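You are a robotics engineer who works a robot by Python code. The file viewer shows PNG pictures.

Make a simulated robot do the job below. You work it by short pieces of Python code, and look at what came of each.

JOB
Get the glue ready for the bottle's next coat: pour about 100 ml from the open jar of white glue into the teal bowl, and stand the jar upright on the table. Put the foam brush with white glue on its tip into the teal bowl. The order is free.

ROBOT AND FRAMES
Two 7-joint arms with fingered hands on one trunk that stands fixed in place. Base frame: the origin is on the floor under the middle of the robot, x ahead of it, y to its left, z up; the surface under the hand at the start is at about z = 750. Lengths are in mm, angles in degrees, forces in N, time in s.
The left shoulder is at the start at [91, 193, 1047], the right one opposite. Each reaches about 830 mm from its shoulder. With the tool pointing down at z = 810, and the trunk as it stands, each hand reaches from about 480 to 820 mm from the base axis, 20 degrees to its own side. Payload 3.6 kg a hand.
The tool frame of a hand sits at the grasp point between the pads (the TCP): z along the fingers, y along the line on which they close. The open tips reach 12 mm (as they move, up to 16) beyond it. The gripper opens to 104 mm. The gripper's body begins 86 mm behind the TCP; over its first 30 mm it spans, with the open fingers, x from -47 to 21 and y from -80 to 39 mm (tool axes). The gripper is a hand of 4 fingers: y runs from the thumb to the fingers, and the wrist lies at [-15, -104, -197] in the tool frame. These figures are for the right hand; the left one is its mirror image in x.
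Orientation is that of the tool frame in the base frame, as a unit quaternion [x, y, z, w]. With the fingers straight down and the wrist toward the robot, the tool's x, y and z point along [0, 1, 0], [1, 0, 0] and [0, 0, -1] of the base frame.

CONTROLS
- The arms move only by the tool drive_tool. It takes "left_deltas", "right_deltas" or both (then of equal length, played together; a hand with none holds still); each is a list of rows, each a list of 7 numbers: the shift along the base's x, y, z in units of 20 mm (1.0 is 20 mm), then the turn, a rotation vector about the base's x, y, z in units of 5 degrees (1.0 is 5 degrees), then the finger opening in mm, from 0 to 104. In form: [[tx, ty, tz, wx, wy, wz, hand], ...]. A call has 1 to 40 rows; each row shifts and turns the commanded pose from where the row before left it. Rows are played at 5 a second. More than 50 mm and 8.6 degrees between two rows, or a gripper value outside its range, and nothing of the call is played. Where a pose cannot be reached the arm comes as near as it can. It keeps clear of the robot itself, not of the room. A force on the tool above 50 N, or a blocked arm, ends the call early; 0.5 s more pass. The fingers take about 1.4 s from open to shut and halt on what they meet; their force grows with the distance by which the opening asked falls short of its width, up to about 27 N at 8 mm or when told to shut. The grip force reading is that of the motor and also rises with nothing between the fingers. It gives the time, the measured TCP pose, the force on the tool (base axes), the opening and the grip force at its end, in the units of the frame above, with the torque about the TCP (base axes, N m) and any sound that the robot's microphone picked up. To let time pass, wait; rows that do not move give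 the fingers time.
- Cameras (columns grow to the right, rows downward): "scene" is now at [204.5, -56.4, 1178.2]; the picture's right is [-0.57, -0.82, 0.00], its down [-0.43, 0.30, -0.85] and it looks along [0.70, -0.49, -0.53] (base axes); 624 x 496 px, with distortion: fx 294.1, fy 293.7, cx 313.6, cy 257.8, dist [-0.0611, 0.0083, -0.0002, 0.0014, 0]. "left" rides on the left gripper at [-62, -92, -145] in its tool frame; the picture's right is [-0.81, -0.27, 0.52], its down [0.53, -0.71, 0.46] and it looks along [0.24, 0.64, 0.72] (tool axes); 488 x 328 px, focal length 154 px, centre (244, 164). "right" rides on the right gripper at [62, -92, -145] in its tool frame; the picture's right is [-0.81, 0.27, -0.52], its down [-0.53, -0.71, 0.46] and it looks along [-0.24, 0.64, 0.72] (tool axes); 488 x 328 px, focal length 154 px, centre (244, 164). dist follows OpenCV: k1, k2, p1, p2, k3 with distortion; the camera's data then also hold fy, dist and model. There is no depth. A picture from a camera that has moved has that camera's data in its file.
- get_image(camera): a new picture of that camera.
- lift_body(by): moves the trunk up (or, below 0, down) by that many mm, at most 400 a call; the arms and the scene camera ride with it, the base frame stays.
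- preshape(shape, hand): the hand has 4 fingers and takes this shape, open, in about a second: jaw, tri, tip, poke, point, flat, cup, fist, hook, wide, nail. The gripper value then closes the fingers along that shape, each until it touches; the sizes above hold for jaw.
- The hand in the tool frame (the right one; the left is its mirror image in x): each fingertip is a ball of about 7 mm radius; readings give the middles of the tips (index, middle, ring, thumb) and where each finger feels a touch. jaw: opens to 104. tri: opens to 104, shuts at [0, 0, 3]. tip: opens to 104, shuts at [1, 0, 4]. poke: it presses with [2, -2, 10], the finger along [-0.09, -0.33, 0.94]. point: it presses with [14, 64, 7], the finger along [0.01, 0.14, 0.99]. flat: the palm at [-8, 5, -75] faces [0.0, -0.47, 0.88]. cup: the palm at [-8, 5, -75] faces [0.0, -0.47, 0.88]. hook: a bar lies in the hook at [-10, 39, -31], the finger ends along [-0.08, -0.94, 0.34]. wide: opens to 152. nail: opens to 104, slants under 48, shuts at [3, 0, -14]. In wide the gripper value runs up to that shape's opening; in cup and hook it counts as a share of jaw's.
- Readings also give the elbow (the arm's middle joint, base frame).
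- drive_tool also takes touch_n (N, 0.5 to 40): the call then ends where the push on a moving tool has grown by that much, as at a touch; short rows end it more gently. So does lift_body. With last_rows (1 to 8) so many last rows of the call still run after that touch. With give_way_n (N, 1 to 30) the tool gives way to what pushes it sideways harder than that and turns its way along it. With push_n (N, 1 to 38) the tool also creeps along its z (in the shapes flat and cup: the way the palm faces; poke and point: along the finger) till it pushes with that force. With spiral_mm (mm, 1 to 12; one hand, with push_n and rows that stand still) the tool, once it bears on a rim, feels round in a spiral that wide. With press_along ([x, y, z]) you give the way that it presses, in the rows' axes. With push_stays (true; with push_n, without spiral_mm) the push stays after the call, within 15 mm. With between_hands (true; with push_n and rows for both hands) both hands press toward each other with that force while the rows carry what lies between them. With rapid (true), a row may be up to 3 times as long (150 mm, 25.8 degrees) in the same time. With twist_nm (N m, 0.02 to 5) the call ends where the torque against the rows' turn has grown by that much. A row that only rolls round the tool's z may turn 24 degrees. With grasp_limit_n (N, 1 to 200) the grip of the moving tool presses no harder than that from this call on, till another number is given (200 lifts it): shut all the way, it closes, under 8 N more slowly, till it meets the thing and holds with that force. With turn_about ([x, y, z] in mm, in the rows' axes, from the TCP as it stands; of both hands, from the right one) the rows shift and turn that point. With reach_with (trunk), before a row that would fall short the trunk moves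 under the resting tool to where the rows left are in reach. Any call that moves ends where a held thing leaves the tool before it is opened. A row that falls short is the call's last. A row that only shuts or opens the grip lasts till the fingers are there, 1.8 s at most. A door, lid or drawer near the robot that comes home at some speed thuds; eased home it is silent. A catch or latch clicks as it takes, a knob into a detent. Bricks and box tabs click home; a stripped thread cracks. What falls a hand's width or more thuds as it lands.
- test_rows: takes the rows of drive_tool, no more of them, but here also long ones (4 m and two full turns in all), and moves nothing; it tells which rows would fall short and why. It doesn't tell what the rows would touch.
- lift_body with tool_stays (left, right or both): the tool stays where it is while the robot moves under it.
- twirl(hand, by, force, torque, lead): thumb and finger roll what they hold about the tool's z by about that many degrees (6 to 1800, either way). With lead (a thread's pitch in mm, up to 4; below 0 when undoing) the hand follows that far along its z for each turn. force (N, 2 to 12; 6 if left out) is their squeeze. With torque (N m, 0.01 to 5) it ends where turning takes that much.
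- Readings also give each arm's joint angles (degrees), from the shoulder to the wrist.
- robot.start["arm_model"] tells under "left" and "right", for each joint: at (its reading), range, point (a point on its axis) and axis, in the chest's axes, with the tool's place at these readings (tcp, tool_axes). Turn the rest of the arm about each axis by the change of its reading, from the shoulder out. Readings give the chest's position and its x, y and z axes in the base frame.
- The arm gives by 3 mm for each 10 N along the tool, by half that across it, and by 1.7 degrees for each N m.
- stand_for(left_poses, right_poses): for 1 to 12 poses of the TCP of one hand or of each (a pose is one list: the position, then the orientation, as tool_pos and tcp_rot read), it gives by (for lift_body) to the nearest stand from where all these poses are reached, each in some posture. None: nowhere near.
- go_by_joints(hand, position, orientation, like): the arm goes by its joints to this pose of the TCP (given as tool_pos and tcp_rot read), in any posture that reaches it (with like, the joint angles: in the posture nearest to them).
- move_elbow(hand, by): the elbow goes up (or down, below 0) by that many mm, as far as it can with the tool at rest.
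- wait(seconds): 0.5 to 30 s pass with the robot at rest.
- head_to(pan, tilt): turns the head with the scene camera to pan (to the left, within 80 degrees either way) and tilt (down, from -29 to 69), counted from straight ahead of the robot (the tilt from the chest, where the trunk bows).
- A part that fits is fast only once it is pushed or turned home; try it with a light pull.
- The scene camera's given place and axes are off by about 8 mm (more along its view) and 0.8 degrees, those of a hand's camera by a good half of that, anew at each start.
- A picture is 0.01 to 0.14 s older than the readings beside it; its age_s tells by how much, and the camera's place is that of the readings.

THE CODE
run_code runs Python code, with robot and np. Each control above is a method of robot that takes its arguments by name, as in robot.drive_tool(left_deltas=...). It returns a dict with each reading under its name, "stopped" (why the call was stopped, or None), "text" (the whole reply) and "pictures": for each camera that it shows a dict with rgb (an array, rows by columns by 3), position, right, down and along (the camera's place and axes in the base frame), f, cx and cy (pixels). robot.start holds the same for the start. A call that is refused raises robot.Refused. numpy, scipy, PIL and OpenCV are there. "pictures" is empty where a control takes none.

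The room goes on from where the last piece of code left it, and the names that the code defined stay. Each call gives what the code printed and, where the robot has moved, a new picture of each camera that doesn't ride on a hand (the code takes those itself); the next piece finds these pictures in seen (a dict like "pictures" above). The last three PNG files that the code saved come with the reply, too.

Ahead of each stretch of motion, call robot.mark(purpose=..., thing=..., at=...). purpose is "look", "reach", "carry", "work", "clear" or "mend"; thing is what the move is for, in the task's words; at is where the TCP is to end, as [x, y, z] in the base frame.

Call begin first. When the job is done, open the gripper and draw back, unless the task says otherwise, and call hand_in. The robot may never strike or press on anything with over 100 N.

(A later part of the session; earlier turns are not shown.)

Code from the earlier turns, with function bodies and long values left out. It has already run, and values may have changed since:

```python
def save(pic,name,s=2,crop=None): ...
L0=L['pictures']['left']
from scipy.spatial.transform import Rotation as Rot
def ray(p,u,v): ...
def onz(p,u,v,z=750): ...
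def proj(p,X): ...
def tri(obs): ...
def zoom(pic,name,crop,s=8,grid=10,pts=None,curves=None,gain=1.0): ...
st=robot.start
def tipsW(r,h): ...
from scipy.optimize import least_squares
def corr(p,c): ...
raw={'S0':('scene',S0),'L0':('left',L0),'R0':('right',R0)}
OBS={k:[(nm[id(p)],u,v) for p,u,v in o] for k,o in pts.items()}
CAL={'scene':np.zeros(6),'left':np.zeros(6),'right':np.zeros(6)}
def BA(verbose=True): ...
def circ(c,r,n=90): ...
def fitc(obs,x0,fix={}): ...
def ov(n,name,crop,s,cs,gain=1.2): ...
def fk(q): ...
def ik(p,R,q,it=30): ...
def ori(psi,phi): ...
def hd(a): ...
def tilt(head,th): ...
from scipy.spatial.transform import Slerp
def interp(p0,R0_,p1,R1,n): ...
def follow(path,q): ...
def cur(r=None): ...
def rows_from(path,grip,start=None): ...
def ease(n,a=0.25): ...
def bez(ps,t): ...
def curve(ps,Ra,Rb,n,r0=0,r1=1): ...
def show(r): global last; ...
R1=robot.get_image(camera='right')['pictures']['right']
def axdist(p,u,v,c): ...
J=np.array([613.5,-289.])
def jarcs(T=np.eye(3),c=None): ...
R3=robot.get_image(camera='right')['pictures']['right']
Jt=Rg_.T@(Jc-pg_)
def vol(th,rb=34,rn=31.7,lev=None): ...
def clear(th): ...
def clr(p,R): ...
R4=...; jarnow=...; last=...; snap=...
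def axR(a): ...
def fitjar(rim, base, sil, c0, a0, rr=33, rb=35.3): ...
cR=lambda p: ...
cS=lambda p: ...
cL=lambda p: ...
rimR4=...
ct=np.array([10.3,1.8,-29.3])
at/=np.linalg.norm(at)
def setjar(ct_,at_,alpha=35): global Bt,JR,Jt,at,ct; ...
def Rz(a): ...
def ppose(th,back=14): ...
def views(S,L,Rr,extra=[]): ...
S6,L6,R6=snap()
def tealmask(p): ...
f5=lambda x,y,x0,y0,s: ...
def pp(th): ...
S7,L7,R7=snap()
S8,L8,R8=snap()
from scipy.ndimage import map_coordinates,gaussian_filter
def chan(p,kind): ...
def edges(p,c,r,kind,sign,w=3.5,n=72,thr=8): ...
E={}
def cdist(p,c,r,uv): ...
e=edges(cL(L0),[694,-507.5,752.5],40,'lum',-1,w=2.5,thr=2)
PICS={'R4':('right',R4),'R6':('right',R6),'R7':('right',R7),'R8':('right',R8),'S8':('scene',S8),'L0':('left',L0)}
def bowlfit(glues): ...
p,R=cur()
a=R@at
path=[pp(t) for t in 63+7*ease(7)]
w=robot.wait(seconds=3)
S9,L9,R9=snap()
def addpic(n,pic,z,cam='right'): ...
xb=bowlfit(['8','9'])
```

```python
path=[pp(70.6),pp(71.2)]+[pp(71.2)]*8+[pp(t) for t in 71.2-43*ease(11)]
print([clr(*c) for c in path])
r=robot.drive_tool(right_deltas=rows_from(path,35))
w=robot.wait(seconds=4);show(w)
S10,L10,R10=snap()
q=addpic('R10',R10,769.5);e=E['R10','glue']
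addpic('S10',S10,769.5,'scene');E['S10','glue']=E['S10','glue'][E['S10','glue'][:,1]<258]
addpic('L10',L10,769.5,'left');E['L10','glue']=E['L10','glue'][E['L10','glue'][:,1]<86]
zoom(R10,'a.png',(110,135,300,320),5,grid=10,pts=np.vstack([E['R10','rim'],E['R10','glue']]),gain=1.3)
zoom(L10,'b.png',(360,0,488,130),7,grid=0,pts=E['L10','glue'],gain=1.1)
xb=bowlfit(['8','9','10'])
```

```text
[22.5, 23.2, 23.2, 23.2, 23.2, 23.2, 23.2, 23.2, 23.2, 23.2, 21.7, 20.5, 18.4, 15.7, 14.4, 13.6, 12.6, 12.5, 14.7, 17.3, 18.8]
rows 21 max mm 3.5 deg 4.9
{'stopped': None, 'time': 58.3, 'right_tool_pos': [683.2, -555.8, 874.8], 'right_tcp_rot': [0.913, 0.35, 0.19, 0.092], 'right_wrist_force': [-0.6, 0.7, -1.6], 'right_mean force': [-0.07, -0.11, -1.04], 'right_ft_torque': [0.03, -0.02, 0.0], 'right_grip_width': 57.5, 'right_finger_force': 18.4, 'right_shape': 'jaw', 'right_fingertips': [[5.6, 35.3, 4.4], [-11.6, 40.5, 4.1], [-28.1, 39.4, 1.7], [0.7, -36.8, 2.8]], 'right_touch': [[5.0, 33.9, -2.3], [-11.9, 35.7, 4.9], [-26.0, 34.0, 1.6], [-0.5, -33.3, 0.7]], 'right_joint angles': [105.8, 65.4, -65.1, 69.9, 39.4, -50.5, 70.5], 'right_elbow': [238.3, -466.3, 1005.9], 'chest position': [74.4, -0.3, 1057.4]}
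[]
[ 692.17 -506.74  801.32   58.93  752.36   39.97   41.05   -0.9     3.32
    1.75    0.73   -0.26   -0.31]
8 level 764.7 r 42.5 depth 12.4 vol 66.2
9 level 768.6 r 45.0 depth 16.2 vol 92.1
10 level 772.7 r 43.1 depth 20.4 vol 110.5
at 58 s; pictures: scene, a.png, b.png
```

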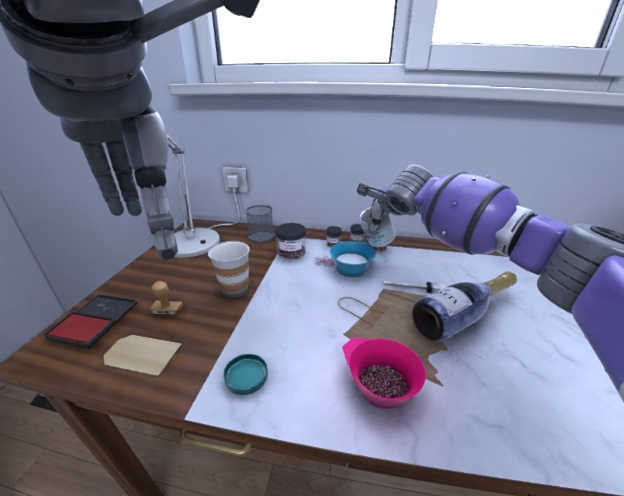

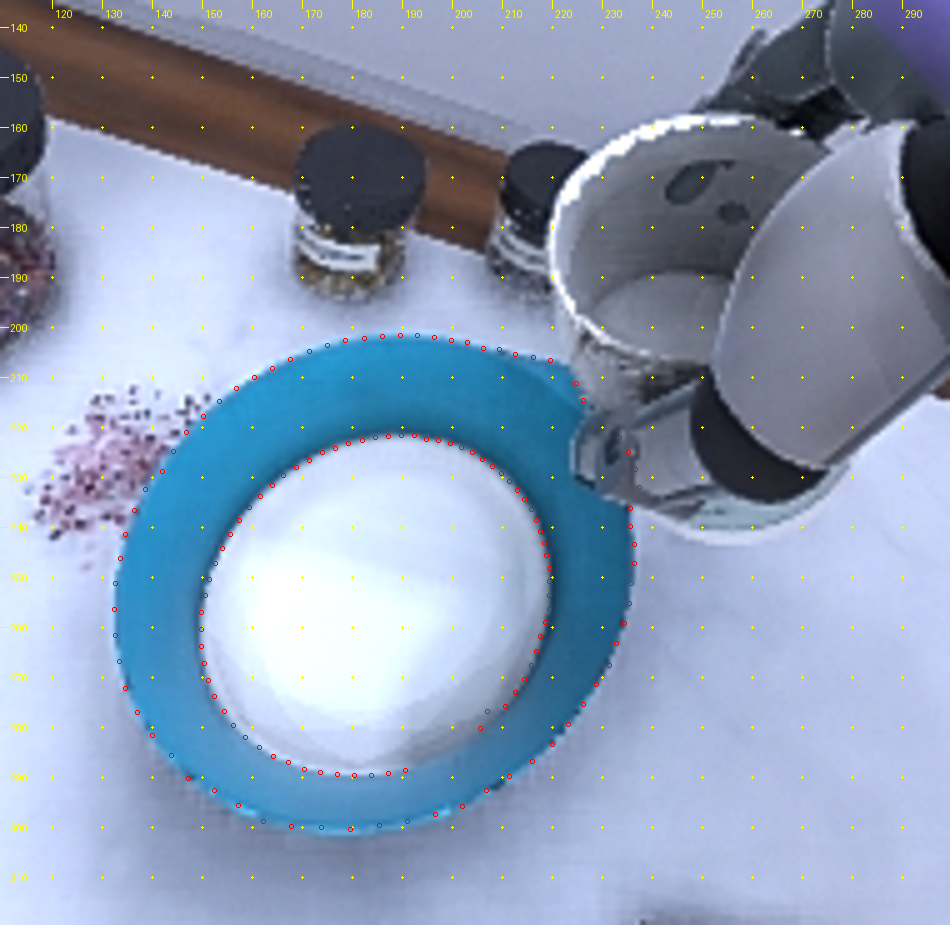

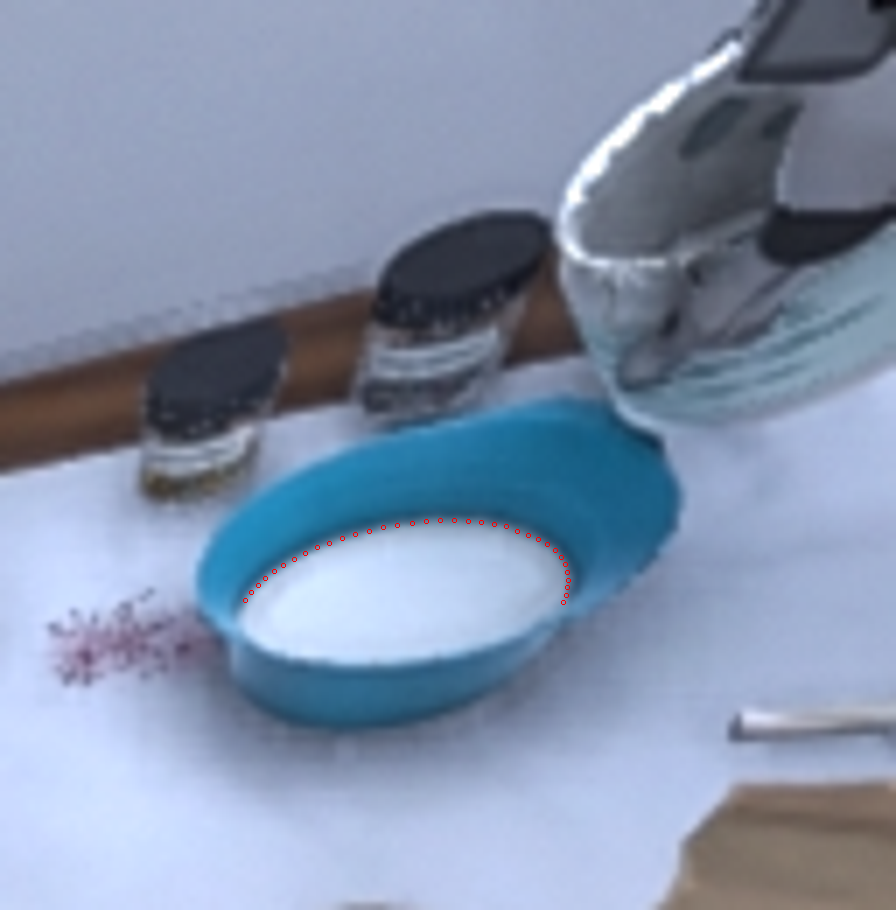

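```python
e=E['R10','glue'];E['R10','glue']=e[e[:,1]<265];xb=bowlfit(['8','9','10'])
zoom(R10,'a.png',(205,145,295,255),10,gain=1.1,pts=rimR4)
zoom(S10,'b.png',(350,195,410,260),15,gain=1.1)
```

```text
[ 692.29 -506.72  801.4    58.91  752.29   40.     41.02   -1.08    2.82
    1.86    0.62   -0.2    -0.3 ]
8 level 764.8 r 42.5 depth 12.5 vol 66.9
9 level 768.7 r 45.0 depth 16.4 vol 93.0
10 level 772.2 r 43.4 depth 19.9 vol 108.7
at 58 s; pictures: a.png, b.png
```

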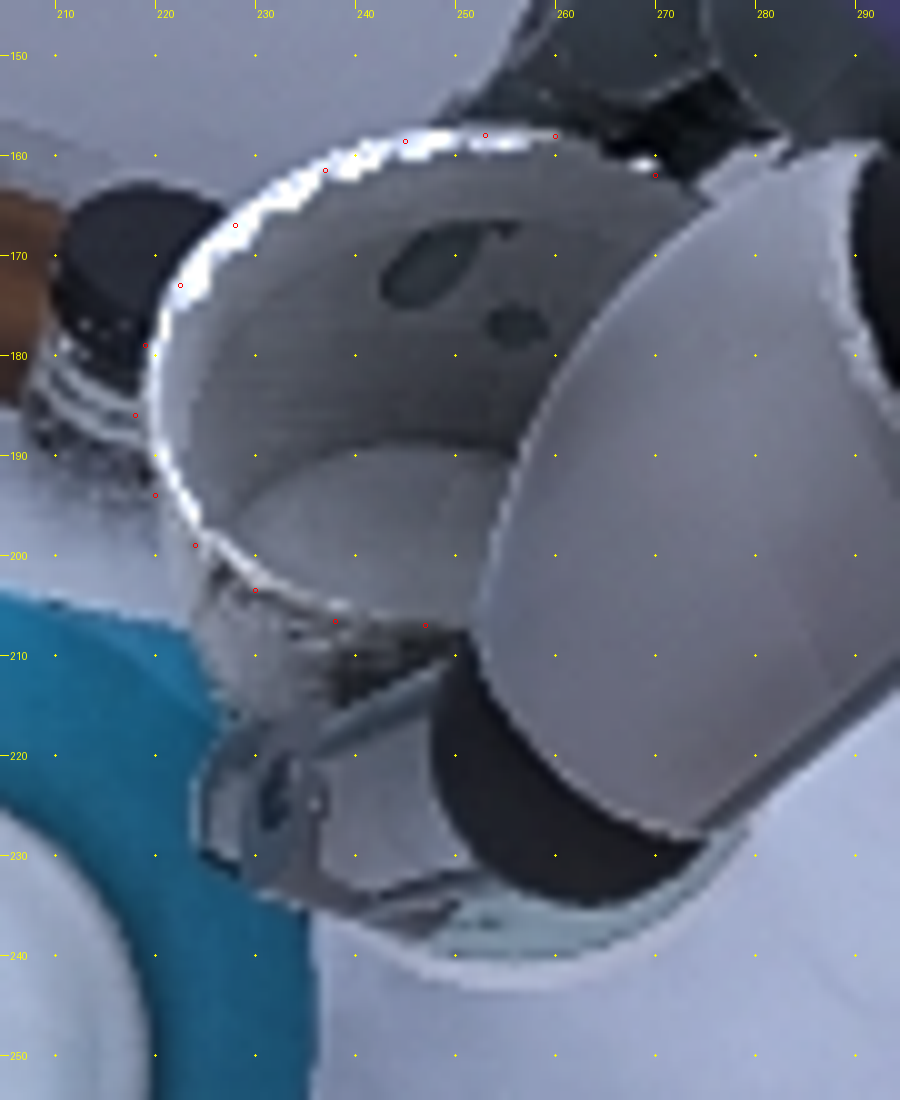

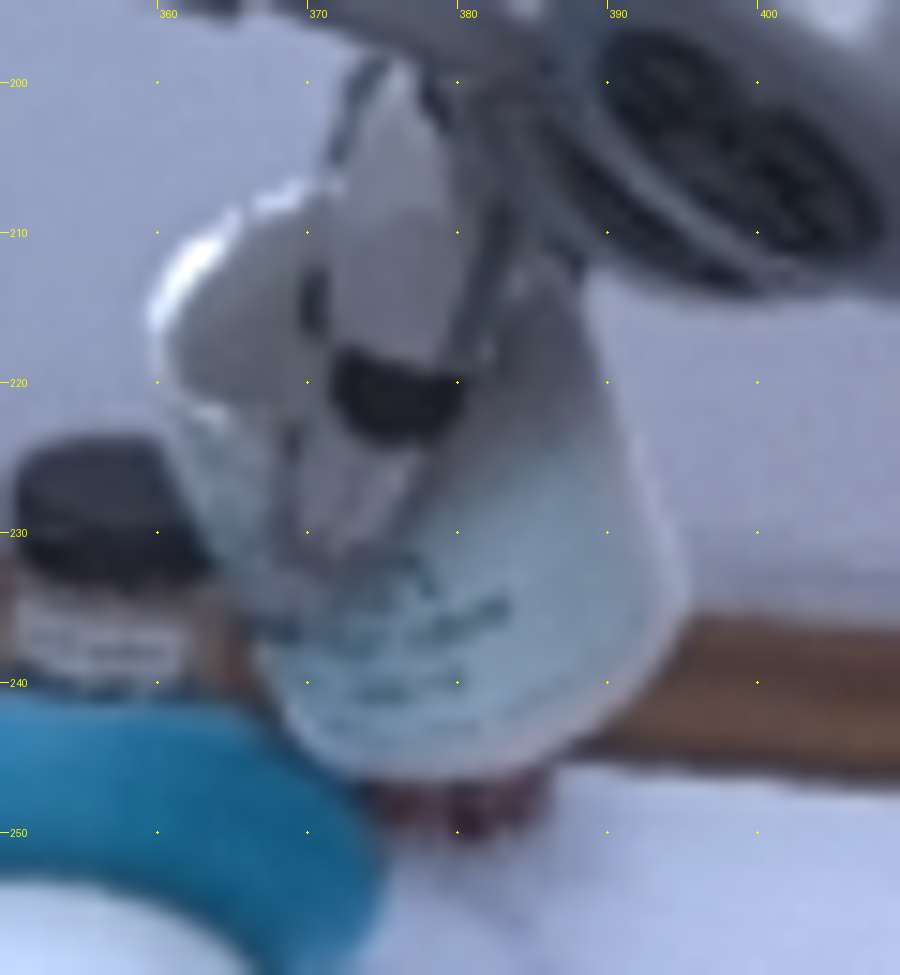

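```python
p,R=cur()
c,a=fitjar([(cR(R10),[(219.3,186),(220,179),(223,173),(229,166.5),(237,161.7),(245,159),(253,158.3),(260,158),(269,161),(221.5,193.5),(225,198.5),(231,203),(238,206),(247,207)]),(cS(S10),[(359.8,216),(362,212),(365,209.3),(369,207.3),(361,220),(364,222)])],
 [(cR(R10),[(240,238.7),(247,242),(256,243.6),(265,242.3),(273,236.5),(279,229)]),(cS(S10),[(372,245.5),(378,246.7),(385,245.3),(391,241.3),(395,236)])],[(cR(R10),[(222.3,204),(224,211),(226,216)]),(cS(S10),[(361.5,227),(367,239.5),(389.5,216),(394,228)])],p+R@ct,R@at)
print('tool',R.T@(c-p),R.T@a)
setjar(R.T@(c-p),R.T@a+np.array([-0.012,-0.005,-0.012]))
Rd=Rz(75)@Bt.T
pd=np.array([613.7,-288.6,750.])-Rd@Jt
print(pd.round(1),Rd.round(2))
back=curve([p,p+[0,30,35],pd+[0,0,110],pd+[0,0,9]],R,Rd,20,0,0.65)
print([clr(*c) for c in back]);rows=rows_from(back,35)
t=robot.test_rows(right_deltas=rows)['text'];print(t)
Q,E_=follow(back,last['right_joint angles']);print(Q[-1].round(),fk(Q[-1])[2][[3,5]].round())
if t.startswith('every') and min(clr(*c) for c in back)>15:
    robot.mark(purpose='carry',thing='open jar of white glue',at=[float(x) for x in pd.round()])
    r=robot.drive_tool(right_deltas=rows);show(r)
    S11,L11,R11=snap()
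    q=cS(S11);zoom(q,'a.png',(260,255,340,340),11,curves=[proj(q,c) for c in jarnow()])
    q=cL(L11);zoom(q,'b.png',(325,105,405,185),11,curves=[proj(q,c) for c in jarnow()])
```

```text
rim centre [ 678.  -549.2  904.2] tilt 26.7 heading 70.9 rms 0.39
tool [  9.2082031    0.88773298 -29.15955895] [ 0.63887867  0.04358457 -0.76807189]
[ 622.3 -281.6  803.5] [[ 0.58  0.64  0.5 ]
 [ 0.52 -0.77  0.38]
 [ 0.63  0.04 -0.78]]
[19.6, 23.1, 27.5, 32.4, 36.6, 38.2, 38.0, 40.4, 43.7, 45.2, 51.5, 66.2, 83.6, 100.4, 113.9, 122.9, 128.6, 131.9, 133.6, 134.4]
rows 20 max mm 25.1 deg 2.5
every row is in reach
right fingertips at the last pose, as now bent (base frame): [[650.0, -304.0, 814.0], [644.0, -317.0, 804.0], [632.0, -326.0, 795.0], [601.0, -252.0, 809.0]]
[ 91.  66. -66. 113.  26. -62. 121.] [[ 224. -466.  969.]
 [ 448. -284.  953.]]
{'stopped': None, 'time': 62.6, 'right_tool_pos': [620.9, -282.2, 811.7], 'right_tcp_rot': [0.885, 0.329, 0.317, -0.094], 'right_wrist_force': [-1.0, -0.3, -1.5], 'right_ft_torque': [-0.02, -0.01, 0.01], 'right_grip_width': 57.6, 'right_finger_force': 18.1, 'right_shape': 'jaw', 'right_fingertips': [[5.6, 35.3, 4.4], [-11.6, 40.5, 4.1], [-28.1, 39.4, 1.7], [0.7, -36.8, 2.8]], 'right_touch': [[4.5, 34.1, -2.8], [-10.5, 34.5, 4.6], [-26.8, 35.1, 1.5], [-0.3, -32.5, 0.4]], 'right_joint angles': [89.1, 65.3, -63.9, 112.9, 25.2, -62.4, 120.2], 'right_elbow': [223.2, -466.6, 965.7], 'chest position': [74.2, 0.1, 1060.1]}
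["right joints allow a turn about the tool's z of: [100.0, -360.0]"]
at 63 s; pictures: scene, a.png, b.png
```

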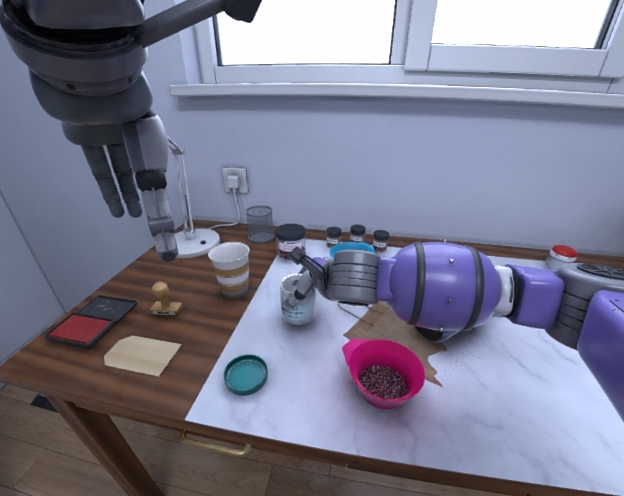

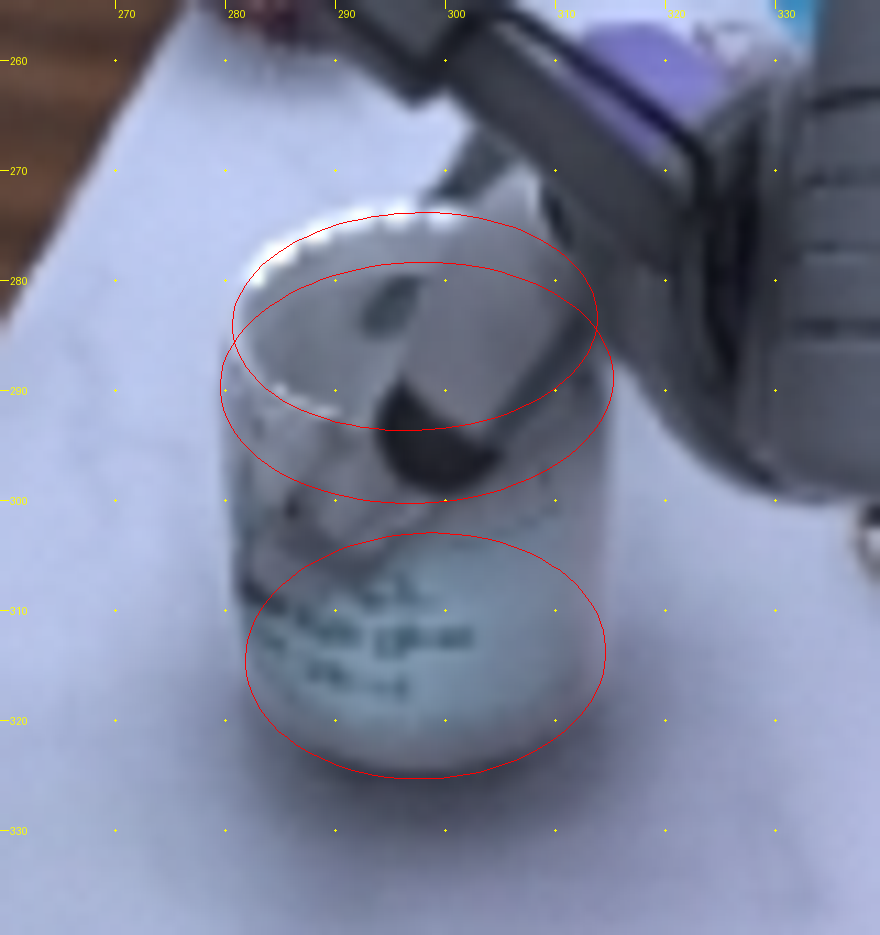

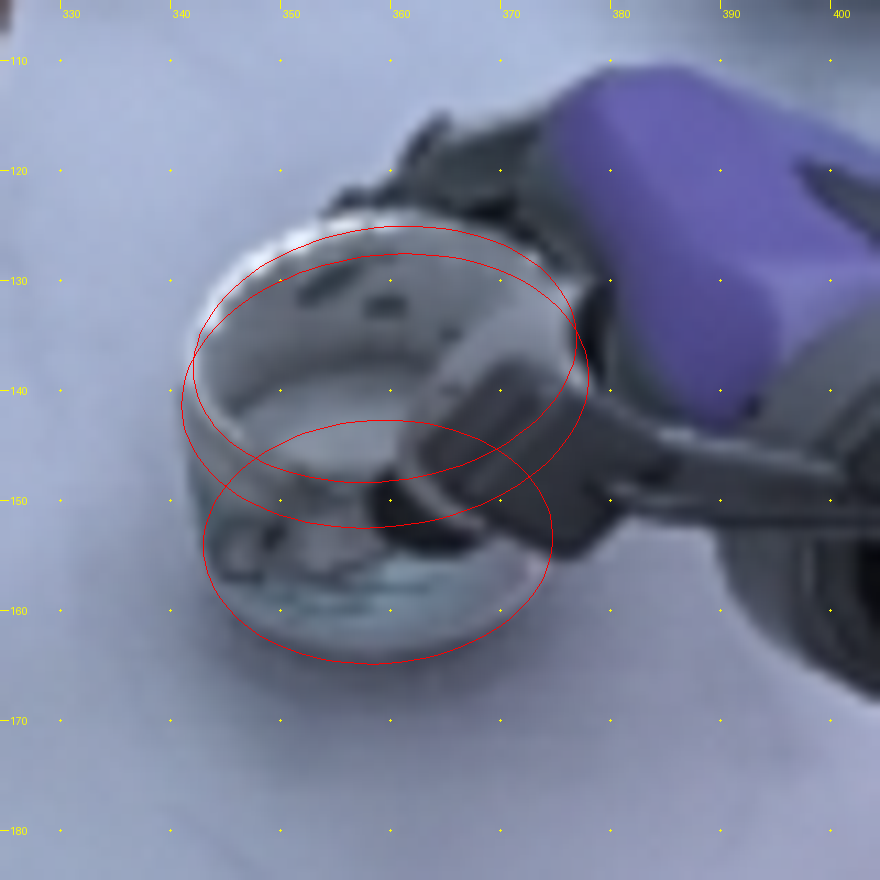

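```python
rows=[[0,0,-0.15,0,0,0,35]]*2+[[0,0,-0.075,0,0,0,35]]*6
r=robot.drive_tool(right_deltas=rows,touch_n=2.5);show(r)
print(cur()[0]+cur()[1]@Jt)
R12=robot.get_image(camera='right')['pictures']['right']
zoom(R12,'a.png',(205,145,295,255),8,gain=1.1,pts=rimR4)
```

```text
{'stopped': "stopped in row 7 (right hand): the force on the tool changed by as much as was asked; the commanded pose now lies on the row's line, as far along as the tool got", 'time': 64.5, 'right_tool_pos': [622.7, -283.2, 803.7], 'right_tcp_rot': [0.884, 0.329, 0.317, -0.094], 'right_wrist_force': [-1.0, 0.7, 1.0], 'right_ft_torque': [0.06, 0.02, 0.02], 'right_grip_width': 57.6, 'right_finger_force': 18.5, 'right_shape': 'jaw', 'right_fingertips': [[5.6, 35.3, 4.4], [-11.6, 40.5, 4.1], [-28.1, 39.4, 1.7], [1.0, -35.8, 2.7]], 'right_touch': [[4.2, 34.5, -2.0], [-11.4, 34.4, 3.3], [-25.9, 34.6, 2.1], [-0.8, -33.0, 0.0]], 'right_joint angles': [87.9, 65.0, -64.0, 112.2, 24.1, -61.6, 120.8], 'right_elbow': [222.2, -466.5, 963.5], 'chest position': [74.1, 0.1, 1060.1]}
["right joints allow a turn about the tool's z of: [110.0, -360.0]", "stopped in row 7 (right hand): the force on the tool changed by as much as was asked; the commanded pose now lies on the row's line, as far along as the tool got"]
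[ 614.04700305 -290.45022833  750.25240473]
at 64 s; pictures: scene, a.png
```

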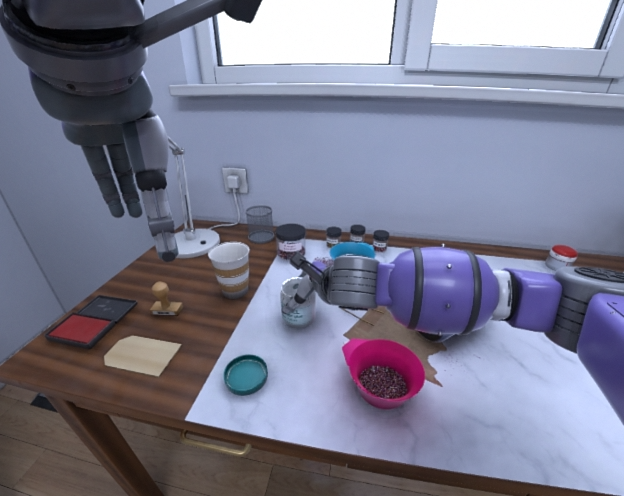

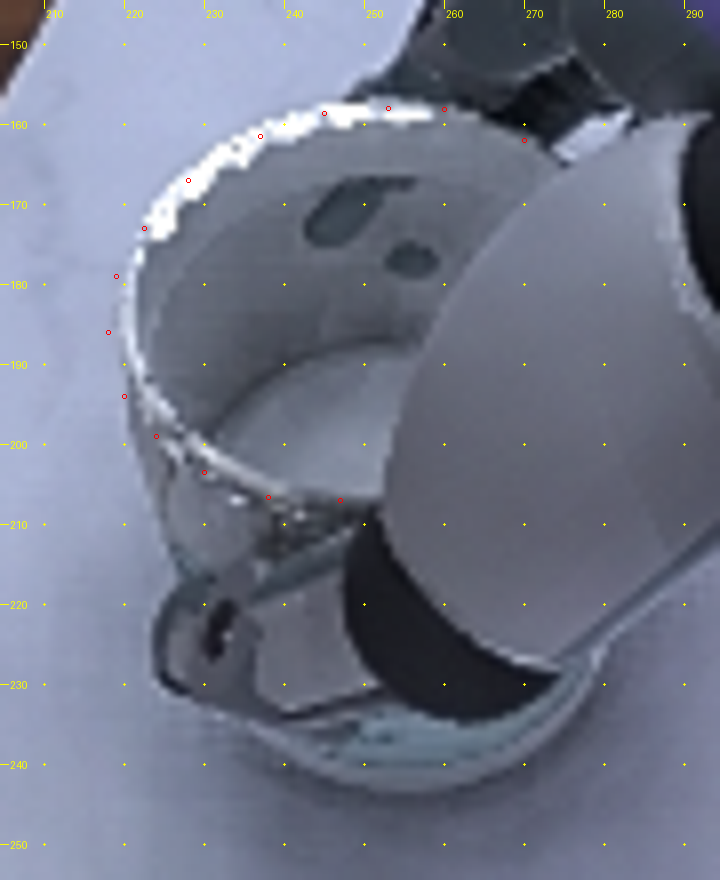

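```python
raw.update({'S10':('scene',S10),'L10':('left',L10),'R10':('right',R10),'R6':('right',R6),'R4':('right',R4),'R3':('right',R3)})
zoom(S10,'a.png',(375,270,455,305),14,gain=1.0)
zoom(R1,'b.png',(360,115,445,160),13,gain=1.0)
zoom(R3,'c.png',(300,60,488,180),6,gain=1.0)
```

```text
at 64 s; pictures: a.png, b.png, c.png
```

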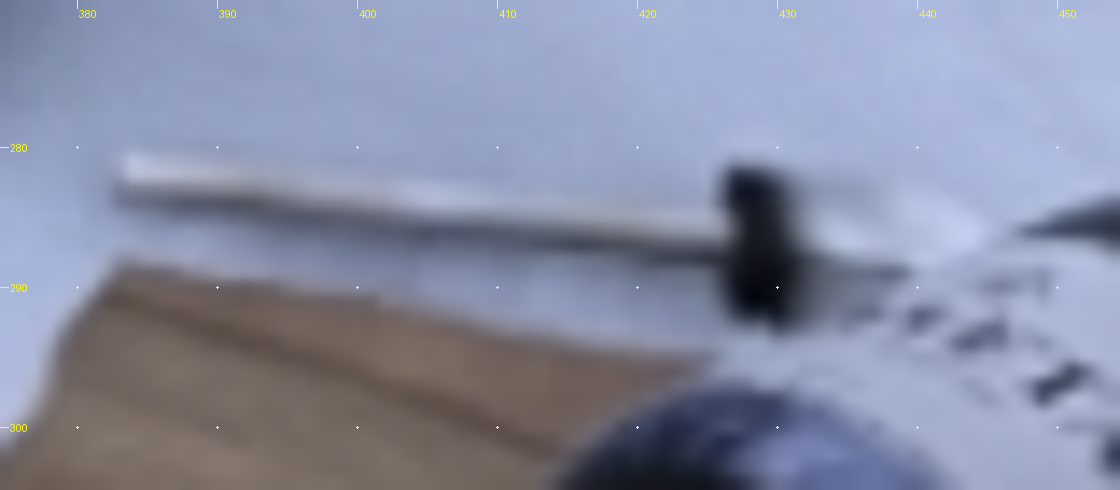

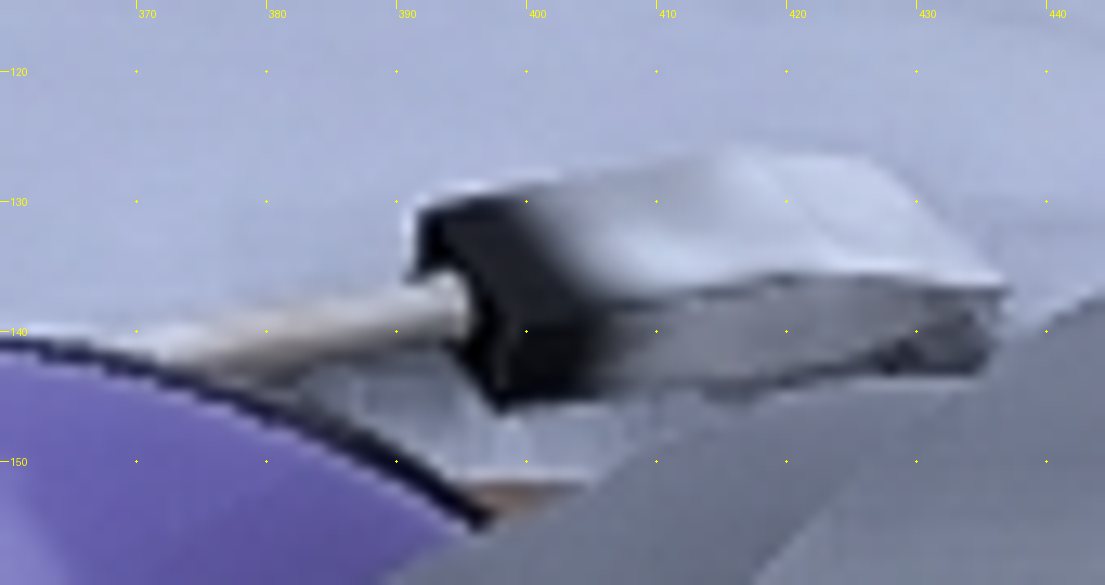

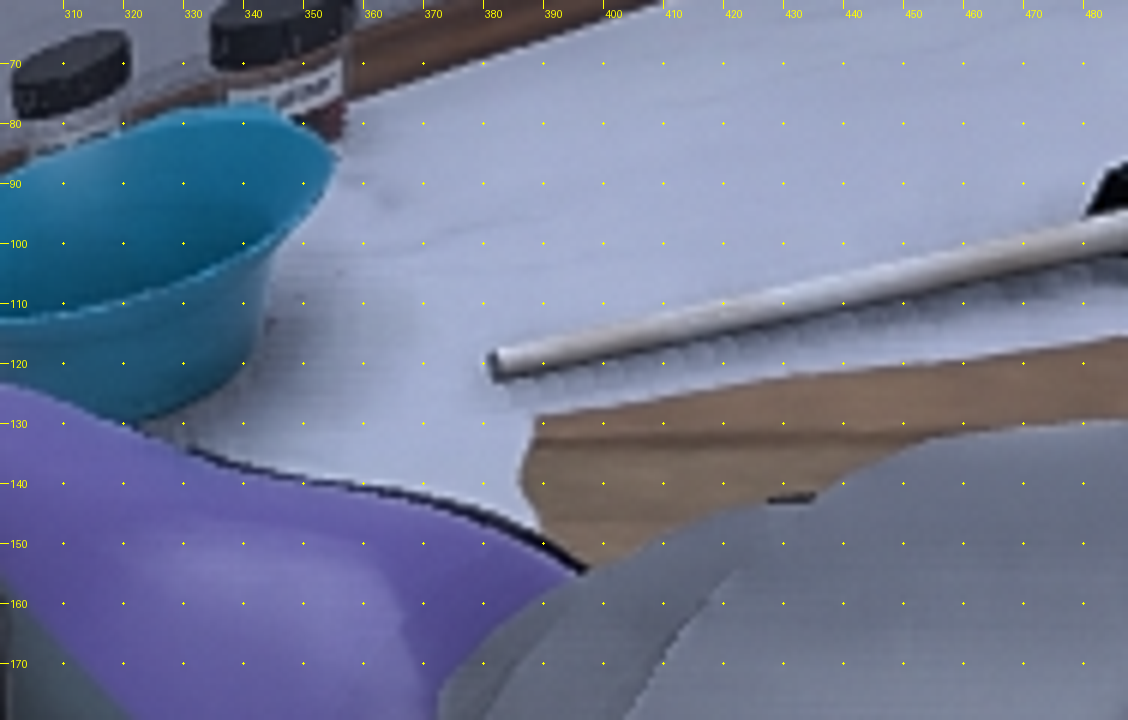

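```python
OBS['brushend'].append(('R3',381.7,120.4));OBS['bagc2'].append(('R3',388.5,128.7))
OBS['s1']+=[('R10',181.3,166.5)]
OBS.pop('hend1',None)
P,XX,zt=BA()
for nme,(u,v,z) in {'tipA':(436.5,137,757),'tipB':(426,127.5,757),'backA_low':(398,146,751),'backB_top':(391.5,130.7,765),'backA_top':(398,139.5,765)}.items(): print(nme,onz(P['R1'],u,v,z).round())
```

```text
{'scene': array([-12.97,  -4.88,  -9.19,   0.48,   0.15,  -0.52]), 'left': array([-0.93,  0.66,  2.26,  0.07,  0.06,  0.07]), 'right': array([ 3.19,  0.31, -2.18,  0.  ,  0.12, -0.05])} 748.6269255850125 14.416439501381124
bagcorner [ 520.  -336.   749.1] [[-0.3, -0.1], [0.1, 0.3], [0.0, -0.2], [0.2, -0.0]]
hend2 [ 503.2 -404.9  750.8] [[0.3, 0.1], [-0.2, 0.0], [0.1, -0.1]]
bagc2 [ 579.9 -513.   749.4] [[-0.2, 0.2], [0.2, 0.1], [0.3, 0.0], [-0.2, 0.1]]
brushend [ 596.6 -529.6  750. ] [[-0.3, 0.2], [0.1, 0.1], [0.4, -0.1], [0.0, -0.1]]
matcorner [518.1 -21.8 748.2] [[0.0, -0.1], [0.5, -0.2], [-0.3, -0.3]]
bagtip [ 329.1 -398.8  749.1] [[-0.1, -0.0], [-0.0, 0.1]]
jarrim [ 612.9 -289.7  829.3] [[1.0, 0.6], [-0.2, -0.3], [0.5, -0.3], [-0.2, 0.1]]
lid [ 536.6 -133.9  759.8] [[0.3, 0.0], [-0.3, 0.0], [0.0, -0.1]]
glid [ 853.1 -417.   827.5] [[0.1, -0.1], [-0.0, 0.2], [0.6, 0.1], [-0.2, 0.2]]
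s1 [ 823.6 -546.8  804.1] [[-0.1, -0.3], [-0.2, -0.3], [-0.3, 0.1], [0.3, 0.6]]
s2 [ 795.1 -618.3  803. ] [[0.2, -0.2], [-0.1, 0.2]]
s3 [ 728.5 -650.7  802.9] [[0.1, -0.1], [-0.1, 0.1]]
foamneck [ 520.2 -603.5  752.5] [[-0.2, 0.2], [0.1, -0.1]]
[[-0.7, 0.3], [-1.1, -0.1], [-0.1, -1.8], [0.7, -0.5], [-0.7, -0.3], [-1.0, -0.4], [0.0, -0.1], [-0.8, -0.5], [-1.4, -1.3], [-0.4, -0.3]]
tipA [ 477. -619.  757.]
tipB [ 496. -638.  757.]
backA_low [ 508. -588.  751.]
backB_top [ 527. -605.  765.]
backA_top [ 510. -587.  765.]
at 64 s; pictures: none, as the robot has not moved
```

```python
p,R=cur();z=R[:,2]
Rb=ori(43,90);ph=np.array([570.,-551.,825.])
p1=p-z*62
path=[(p,R)]+[(p-z*d,R) for d in (5,14,28,45,62)]
s=Slerp([0,1],Rot.from_matrix([R,Rb]));tt=np.array([.07,.14,.22,.3,.38,.46,.54,.62,.7,.78,.85,.91,.96,1.])
path+=[(bez([p1,p1-z*70,ph+[-5,60,70],ph],t),s(np.clip((t-.07)/.85,0,1)).as_matrix()) for t in tt]
print([tuple(a.round()) for a,b in path])
grip=[96]+[104]*9+list(np.linspace(98,60,len(path)-10))
rows=rows_from(path,grip)
jar=np.vstack([circ([*J,zz],36) for zz in range(750,833,4)])
tips=np.array(st['right_fingertips'])
print([np.linalg.norm((tips@b.T+a)[:,None]-jar[None],axis=2).min().round() for a,b in path])
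t=robot.test_rows(right_deltas=rows)['text'];print(t)
if t.startswith('every'):
    robot.mark(purpose='clear',thing='open jar of white glue',at=[float(x) for x in p1.round()])
    r=robot.drive_tool(right_deltas=rows[:6]);show(r)
    R13=robot.get_image(camera='right')['pictures']['right'];q=cR(R13)
    zoom(q,'a.png',(150,130,320,290),6,grid=0,curves=[proj(q,c) for c in jarcs()],gain=1.1)
```

```text
[(623.0, -283.0, 804.0), (620.0, -285.0, 808.0), (616.0, -288.0, 815.0), (609.0, -294.0, 826.0), (600.0, -300.0, 839.0), (592.0, -306.0, 852.0), (585.0, -314.0, 863.0), (579.0, -325.0, 871.0), (574.0, -341.0, 879.0), (571.0, -360.0, 884.0), (568.0, -381.0, 886.0), (566.0, -404.0, 886.0), (566.0, -428.0, 884.0), (565.0, -453.0, 879.0), (566.0, -477.0, 872.0), (567.0, -500.0, 863.0), (568.0, -518.0, 853.0), (569.0, -533.0, 842.0), (569.0, -543.0, 833.0), (570.0, -551.0, 825.0)]
rows 20 max mm 25.0 deg 3.6
[23.0, 22.0, 22.0, 23.0, 26.0, 34.0, 44.0, 52.0, 61.0, 70.0, 80.0, 92.0, 106.0, 121.0, 138.0, 155.0, 170.0, 182.0, 192.0, 198.0]
every row is in reach
right fingertips at the last pose, as now bent (base frame): [[598.0, -571.0, 820.0], [589.0, -587.0, 820.0], [576.0, -597.0, 823.0], [546.0, -523.0, 821.0]]
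{'stopped': None, 'time': 67.2, 'right_tool_pos': [590.7, -305.4, 852.5], 'right_tcp_rot': [0.884, 0.328, 0.318, -0.094], 'right_wrist_force': [-0.1, -0.6, 0.5], 'right_ft_torque': [-0.01, -0.02, -0.02], 'right_grip_width': 103.7, 'right_finger_force': 0.0, 'right_shape': 'jaw', 'right_fingertips': [[5.6, 57.6, 3.2], [-11.2, 59.5, 4.6], [-27.8, 60.3, 0.0], [-0.1, -58.9, 2.6]], 'right_joint angles': [89.5, 74.0, -60.2, 120.3, 31.7, -63.2, 118.3], 'right_elbow': [186.2, -482.5, 993.7], 'chest position': [74.3, 0.2, 1060.1]}
["right joints allow a turn about the tool's z of: [100.0, -360.0]"]
at 67 s; pictures: scene, a.png
```

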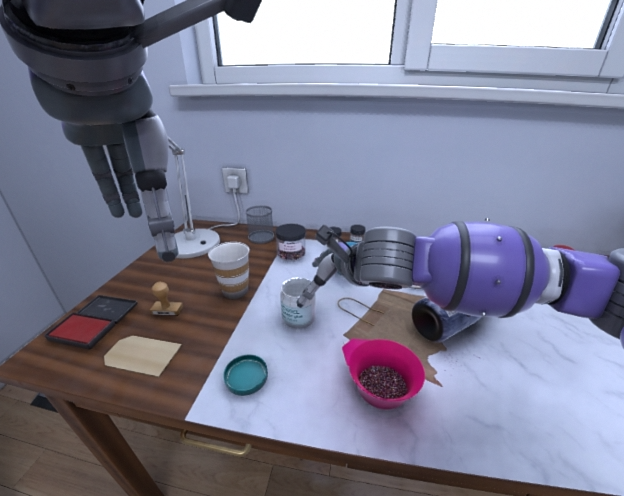

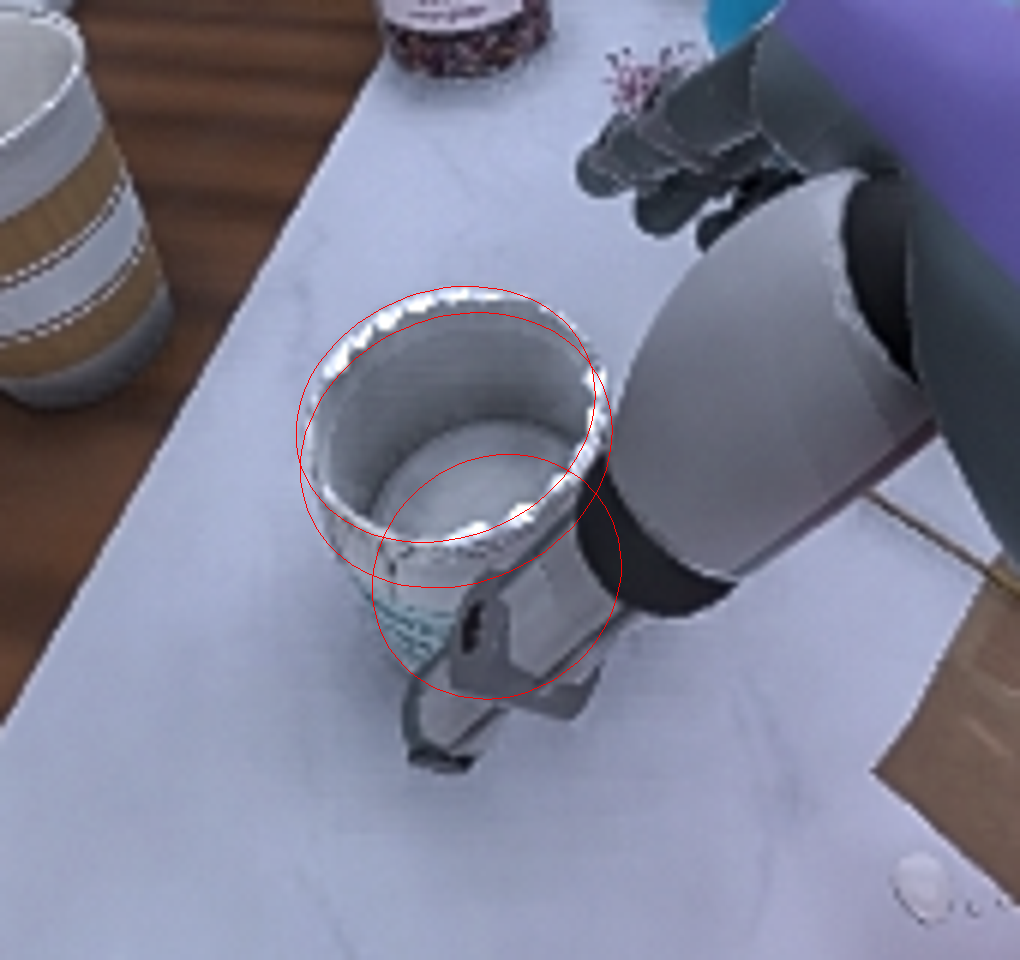

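```python
f6=lambda x,y:f5(x,y,150,130,6)
rr=[f6(*a) for a in [(308,440),(322,380),(370,328),(420,301),(470,294),(530,305),(575,335),(600,400),(590,450),(545,502),(480,535),(420,545),(360,530),(325,495)]]
q=cR(R13);jr2=fitc([(q,rr)],[613,-289,831,33],{'z':831});print(jr2)
for rb in (33,34): print(fitc([(q,[f6(*a) for a in [(372,510),(385,478),(415,445),(455,424),(500,418),(545,426),(575,445)]])],[613,-289,775,rb],{'x':jr2[0][0],'y':jr2[0][1],'r':rb}))
q3=cR(R3);jr3=fitc([(q3,[(209,189),(210.5,181),(215,174),(223,166.3),(231,161.5),(239,158.3),(248,156.3),(255,157.3),(262,162),(256,190),(247,199),(238,203),(228,205),(219,204),(212,199.5)])],[613,-289,831,33],{'z':831});print(jr3)
for rb in (33,34): print(fitc([(q3,[(222.3,201),(223.5,194),(227,187.5),(233,181),(241,176),(250,173.3),(260,173.3)])],[613,-289,800,rb],{'x':jr3[0][0],'y':jr3[0][1],'r':rb}))
robot.mark(purpose='reach',thing='foam brush with white glue on its tip',at=[570.,-551.,754.])
r=robot.drive_tool(right_deltas=rows_from(path[6:],104));show(r)
R14=robot.get_image(camera='right')['pictures']['right']
r=robot.preshape(shape='nail',hand='right');show(r)
S15,L15,R15=snap()
bl=np.array([[595,-528,753.5],[518,-600,757]])
q=cR(R15);zoom(q,'a.png',(0,0,488,328),3,grid=0,pts=proj(q,bl),gain=1.2)
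```

```text
(array([ 611.8, -289.8,  831. ,   32.3]), 0.24)
(array([ 611.8, -289.8,  775.9,   33. ]), 0.34)
(array([ 611.8, -289.8,  774.2,   34. ]), 0.42)
(array([ 611.5, -288.7,  831. ,   32. ]), 0.32)
(array([ 611.5, -288.7,  801.6,   33. ]), 0.38)
(array([ 611.5, -288.7,  800.6,   34. ]), 0.49)
rows 14 max mm 25.0 deg 3.6
{'stopped': None, 'time': 70.4, 'right_tool_pos': [569.9, -550.6, 823.1], 'right_tcp_rot': [0.93, 0.366, 0.001, -0.001], 'right_wrist_force': [0.2, -0.2, -0.1], 'right_ft_torque': [0.0, 0.02, 0.02], 'right_grip_width': 103.7, 'right_finger_force': 0.1, 'right_shape': 'jaw', 'right_fingertips': [[5.6, 57.6, 3.2], [-11.2, 59.5, 4.6], [-27.8, 60.3, 0.0], [-0.1, -58.9, 2.6]], 'right_joint angles': [98.0, 73.4, -59.5, 81.2, 51.6, -70.9, 57.1], 'right_elbow': [195.3, -485.1, 1010.6], 'chest position': [73.2, 0.2, 1061.4]}
["right joints allow a turn about the tool's z of: [80.0, -80.0]"]
{'stopped': None, 'time': 71.3, 'right_tool_pos': [569.8, -550.5, 823.3], 'right_tcp_rot': [0.931, 0.365, 0.001, -0.001], 'right_wrist_force': [-0.1, -0.4, -0.1], 'right_ft_torque': [0.01, 0.01, 0.02], 'right_grip_width': 102.2, 'right_finger_force': 0.0, 'right_shape': 'nail', 'right_fingertips': [[2.0, 56.6, 2.6], [-9.1, -4.0, -44.0], [-24.6, -6.7, -52.4], [0.8, -58.2, 1.6]], 'right_joint angles': [98.0, 73.4, -59.5, 81.3, 51.6, -71.0, 57.3], 'right_elbow': [195.3, -485.1, 1010.6], 'chest position': [73.2, 0.2, 1061.4]}
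[]
at 71 s; pictures: scene, a.png
```

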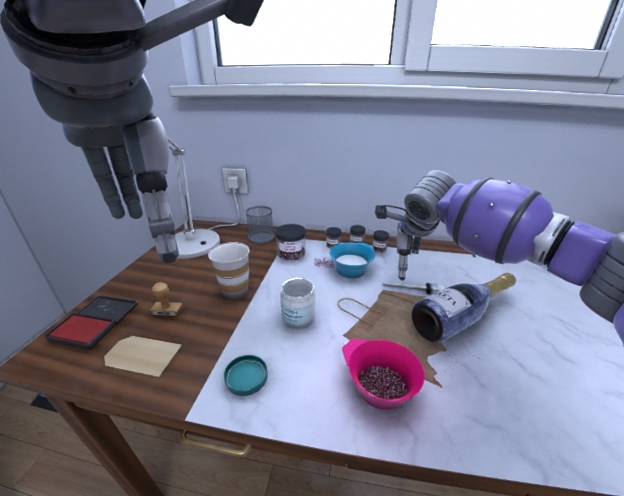

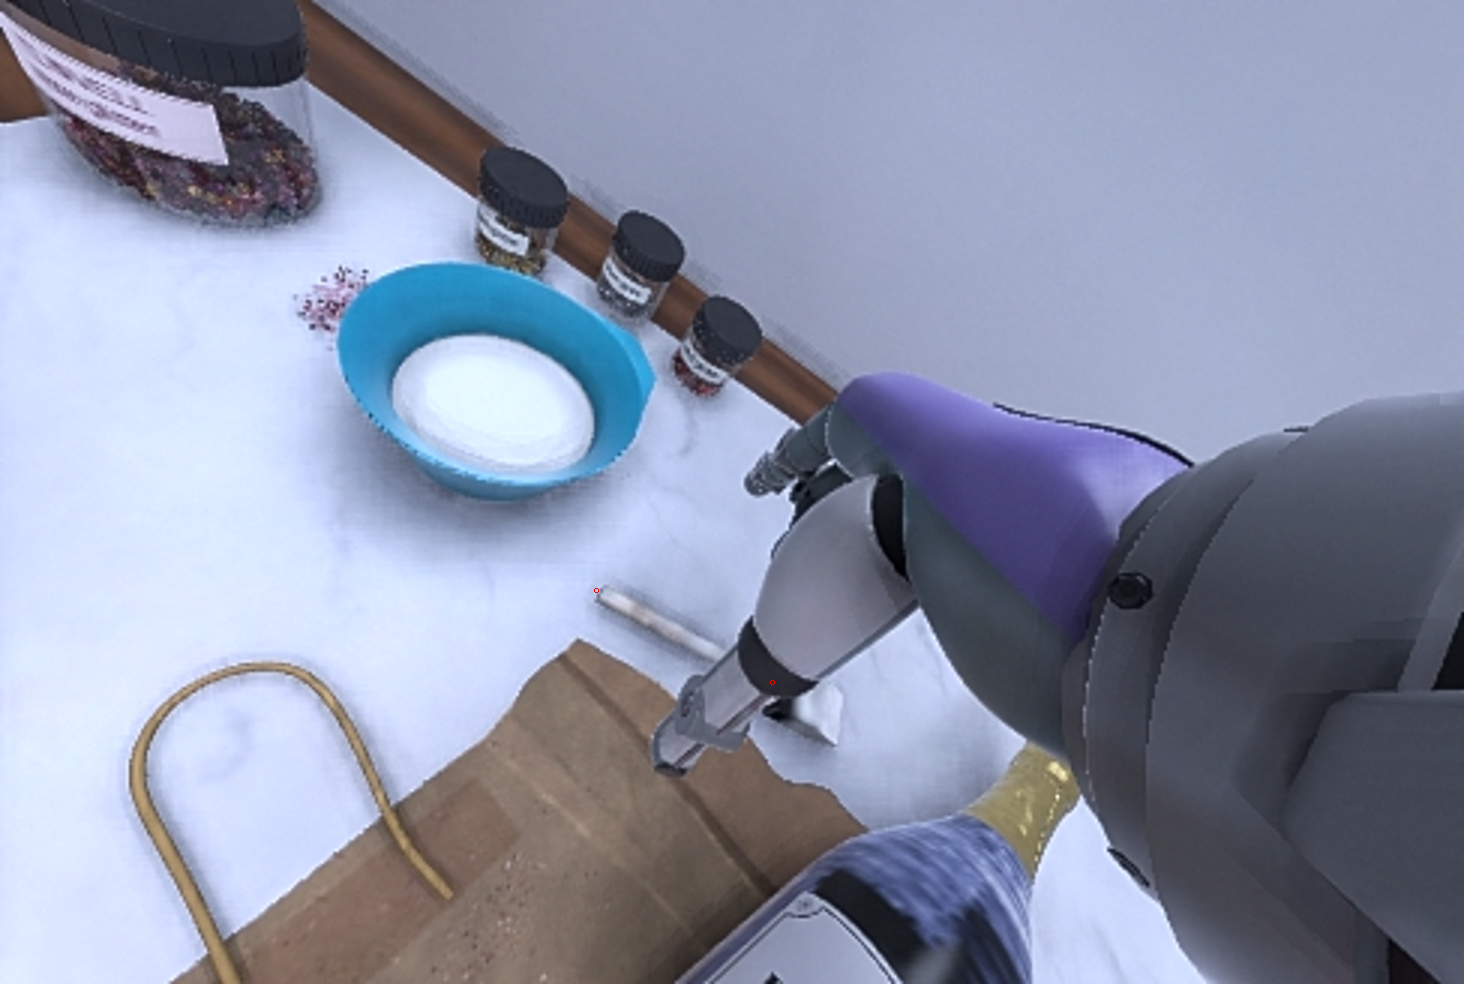

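```python
raw['R15']=('right',R15);raw['S15']=('scene',S15)
zoom(R15,'a.png',(175,180,295,265),10,gain=1.1)
zoom(S15,'b.png',(375,245,455,305),12,gain=1.1,pts=proj(cS(S15),tipsW(last,'right')[[0,3]]))
zoom(R15,'c.png',(100,40,270,175),7,gain=1.1)
```

```text
at 71 s; pictures: a.png, b.png, c.png
```

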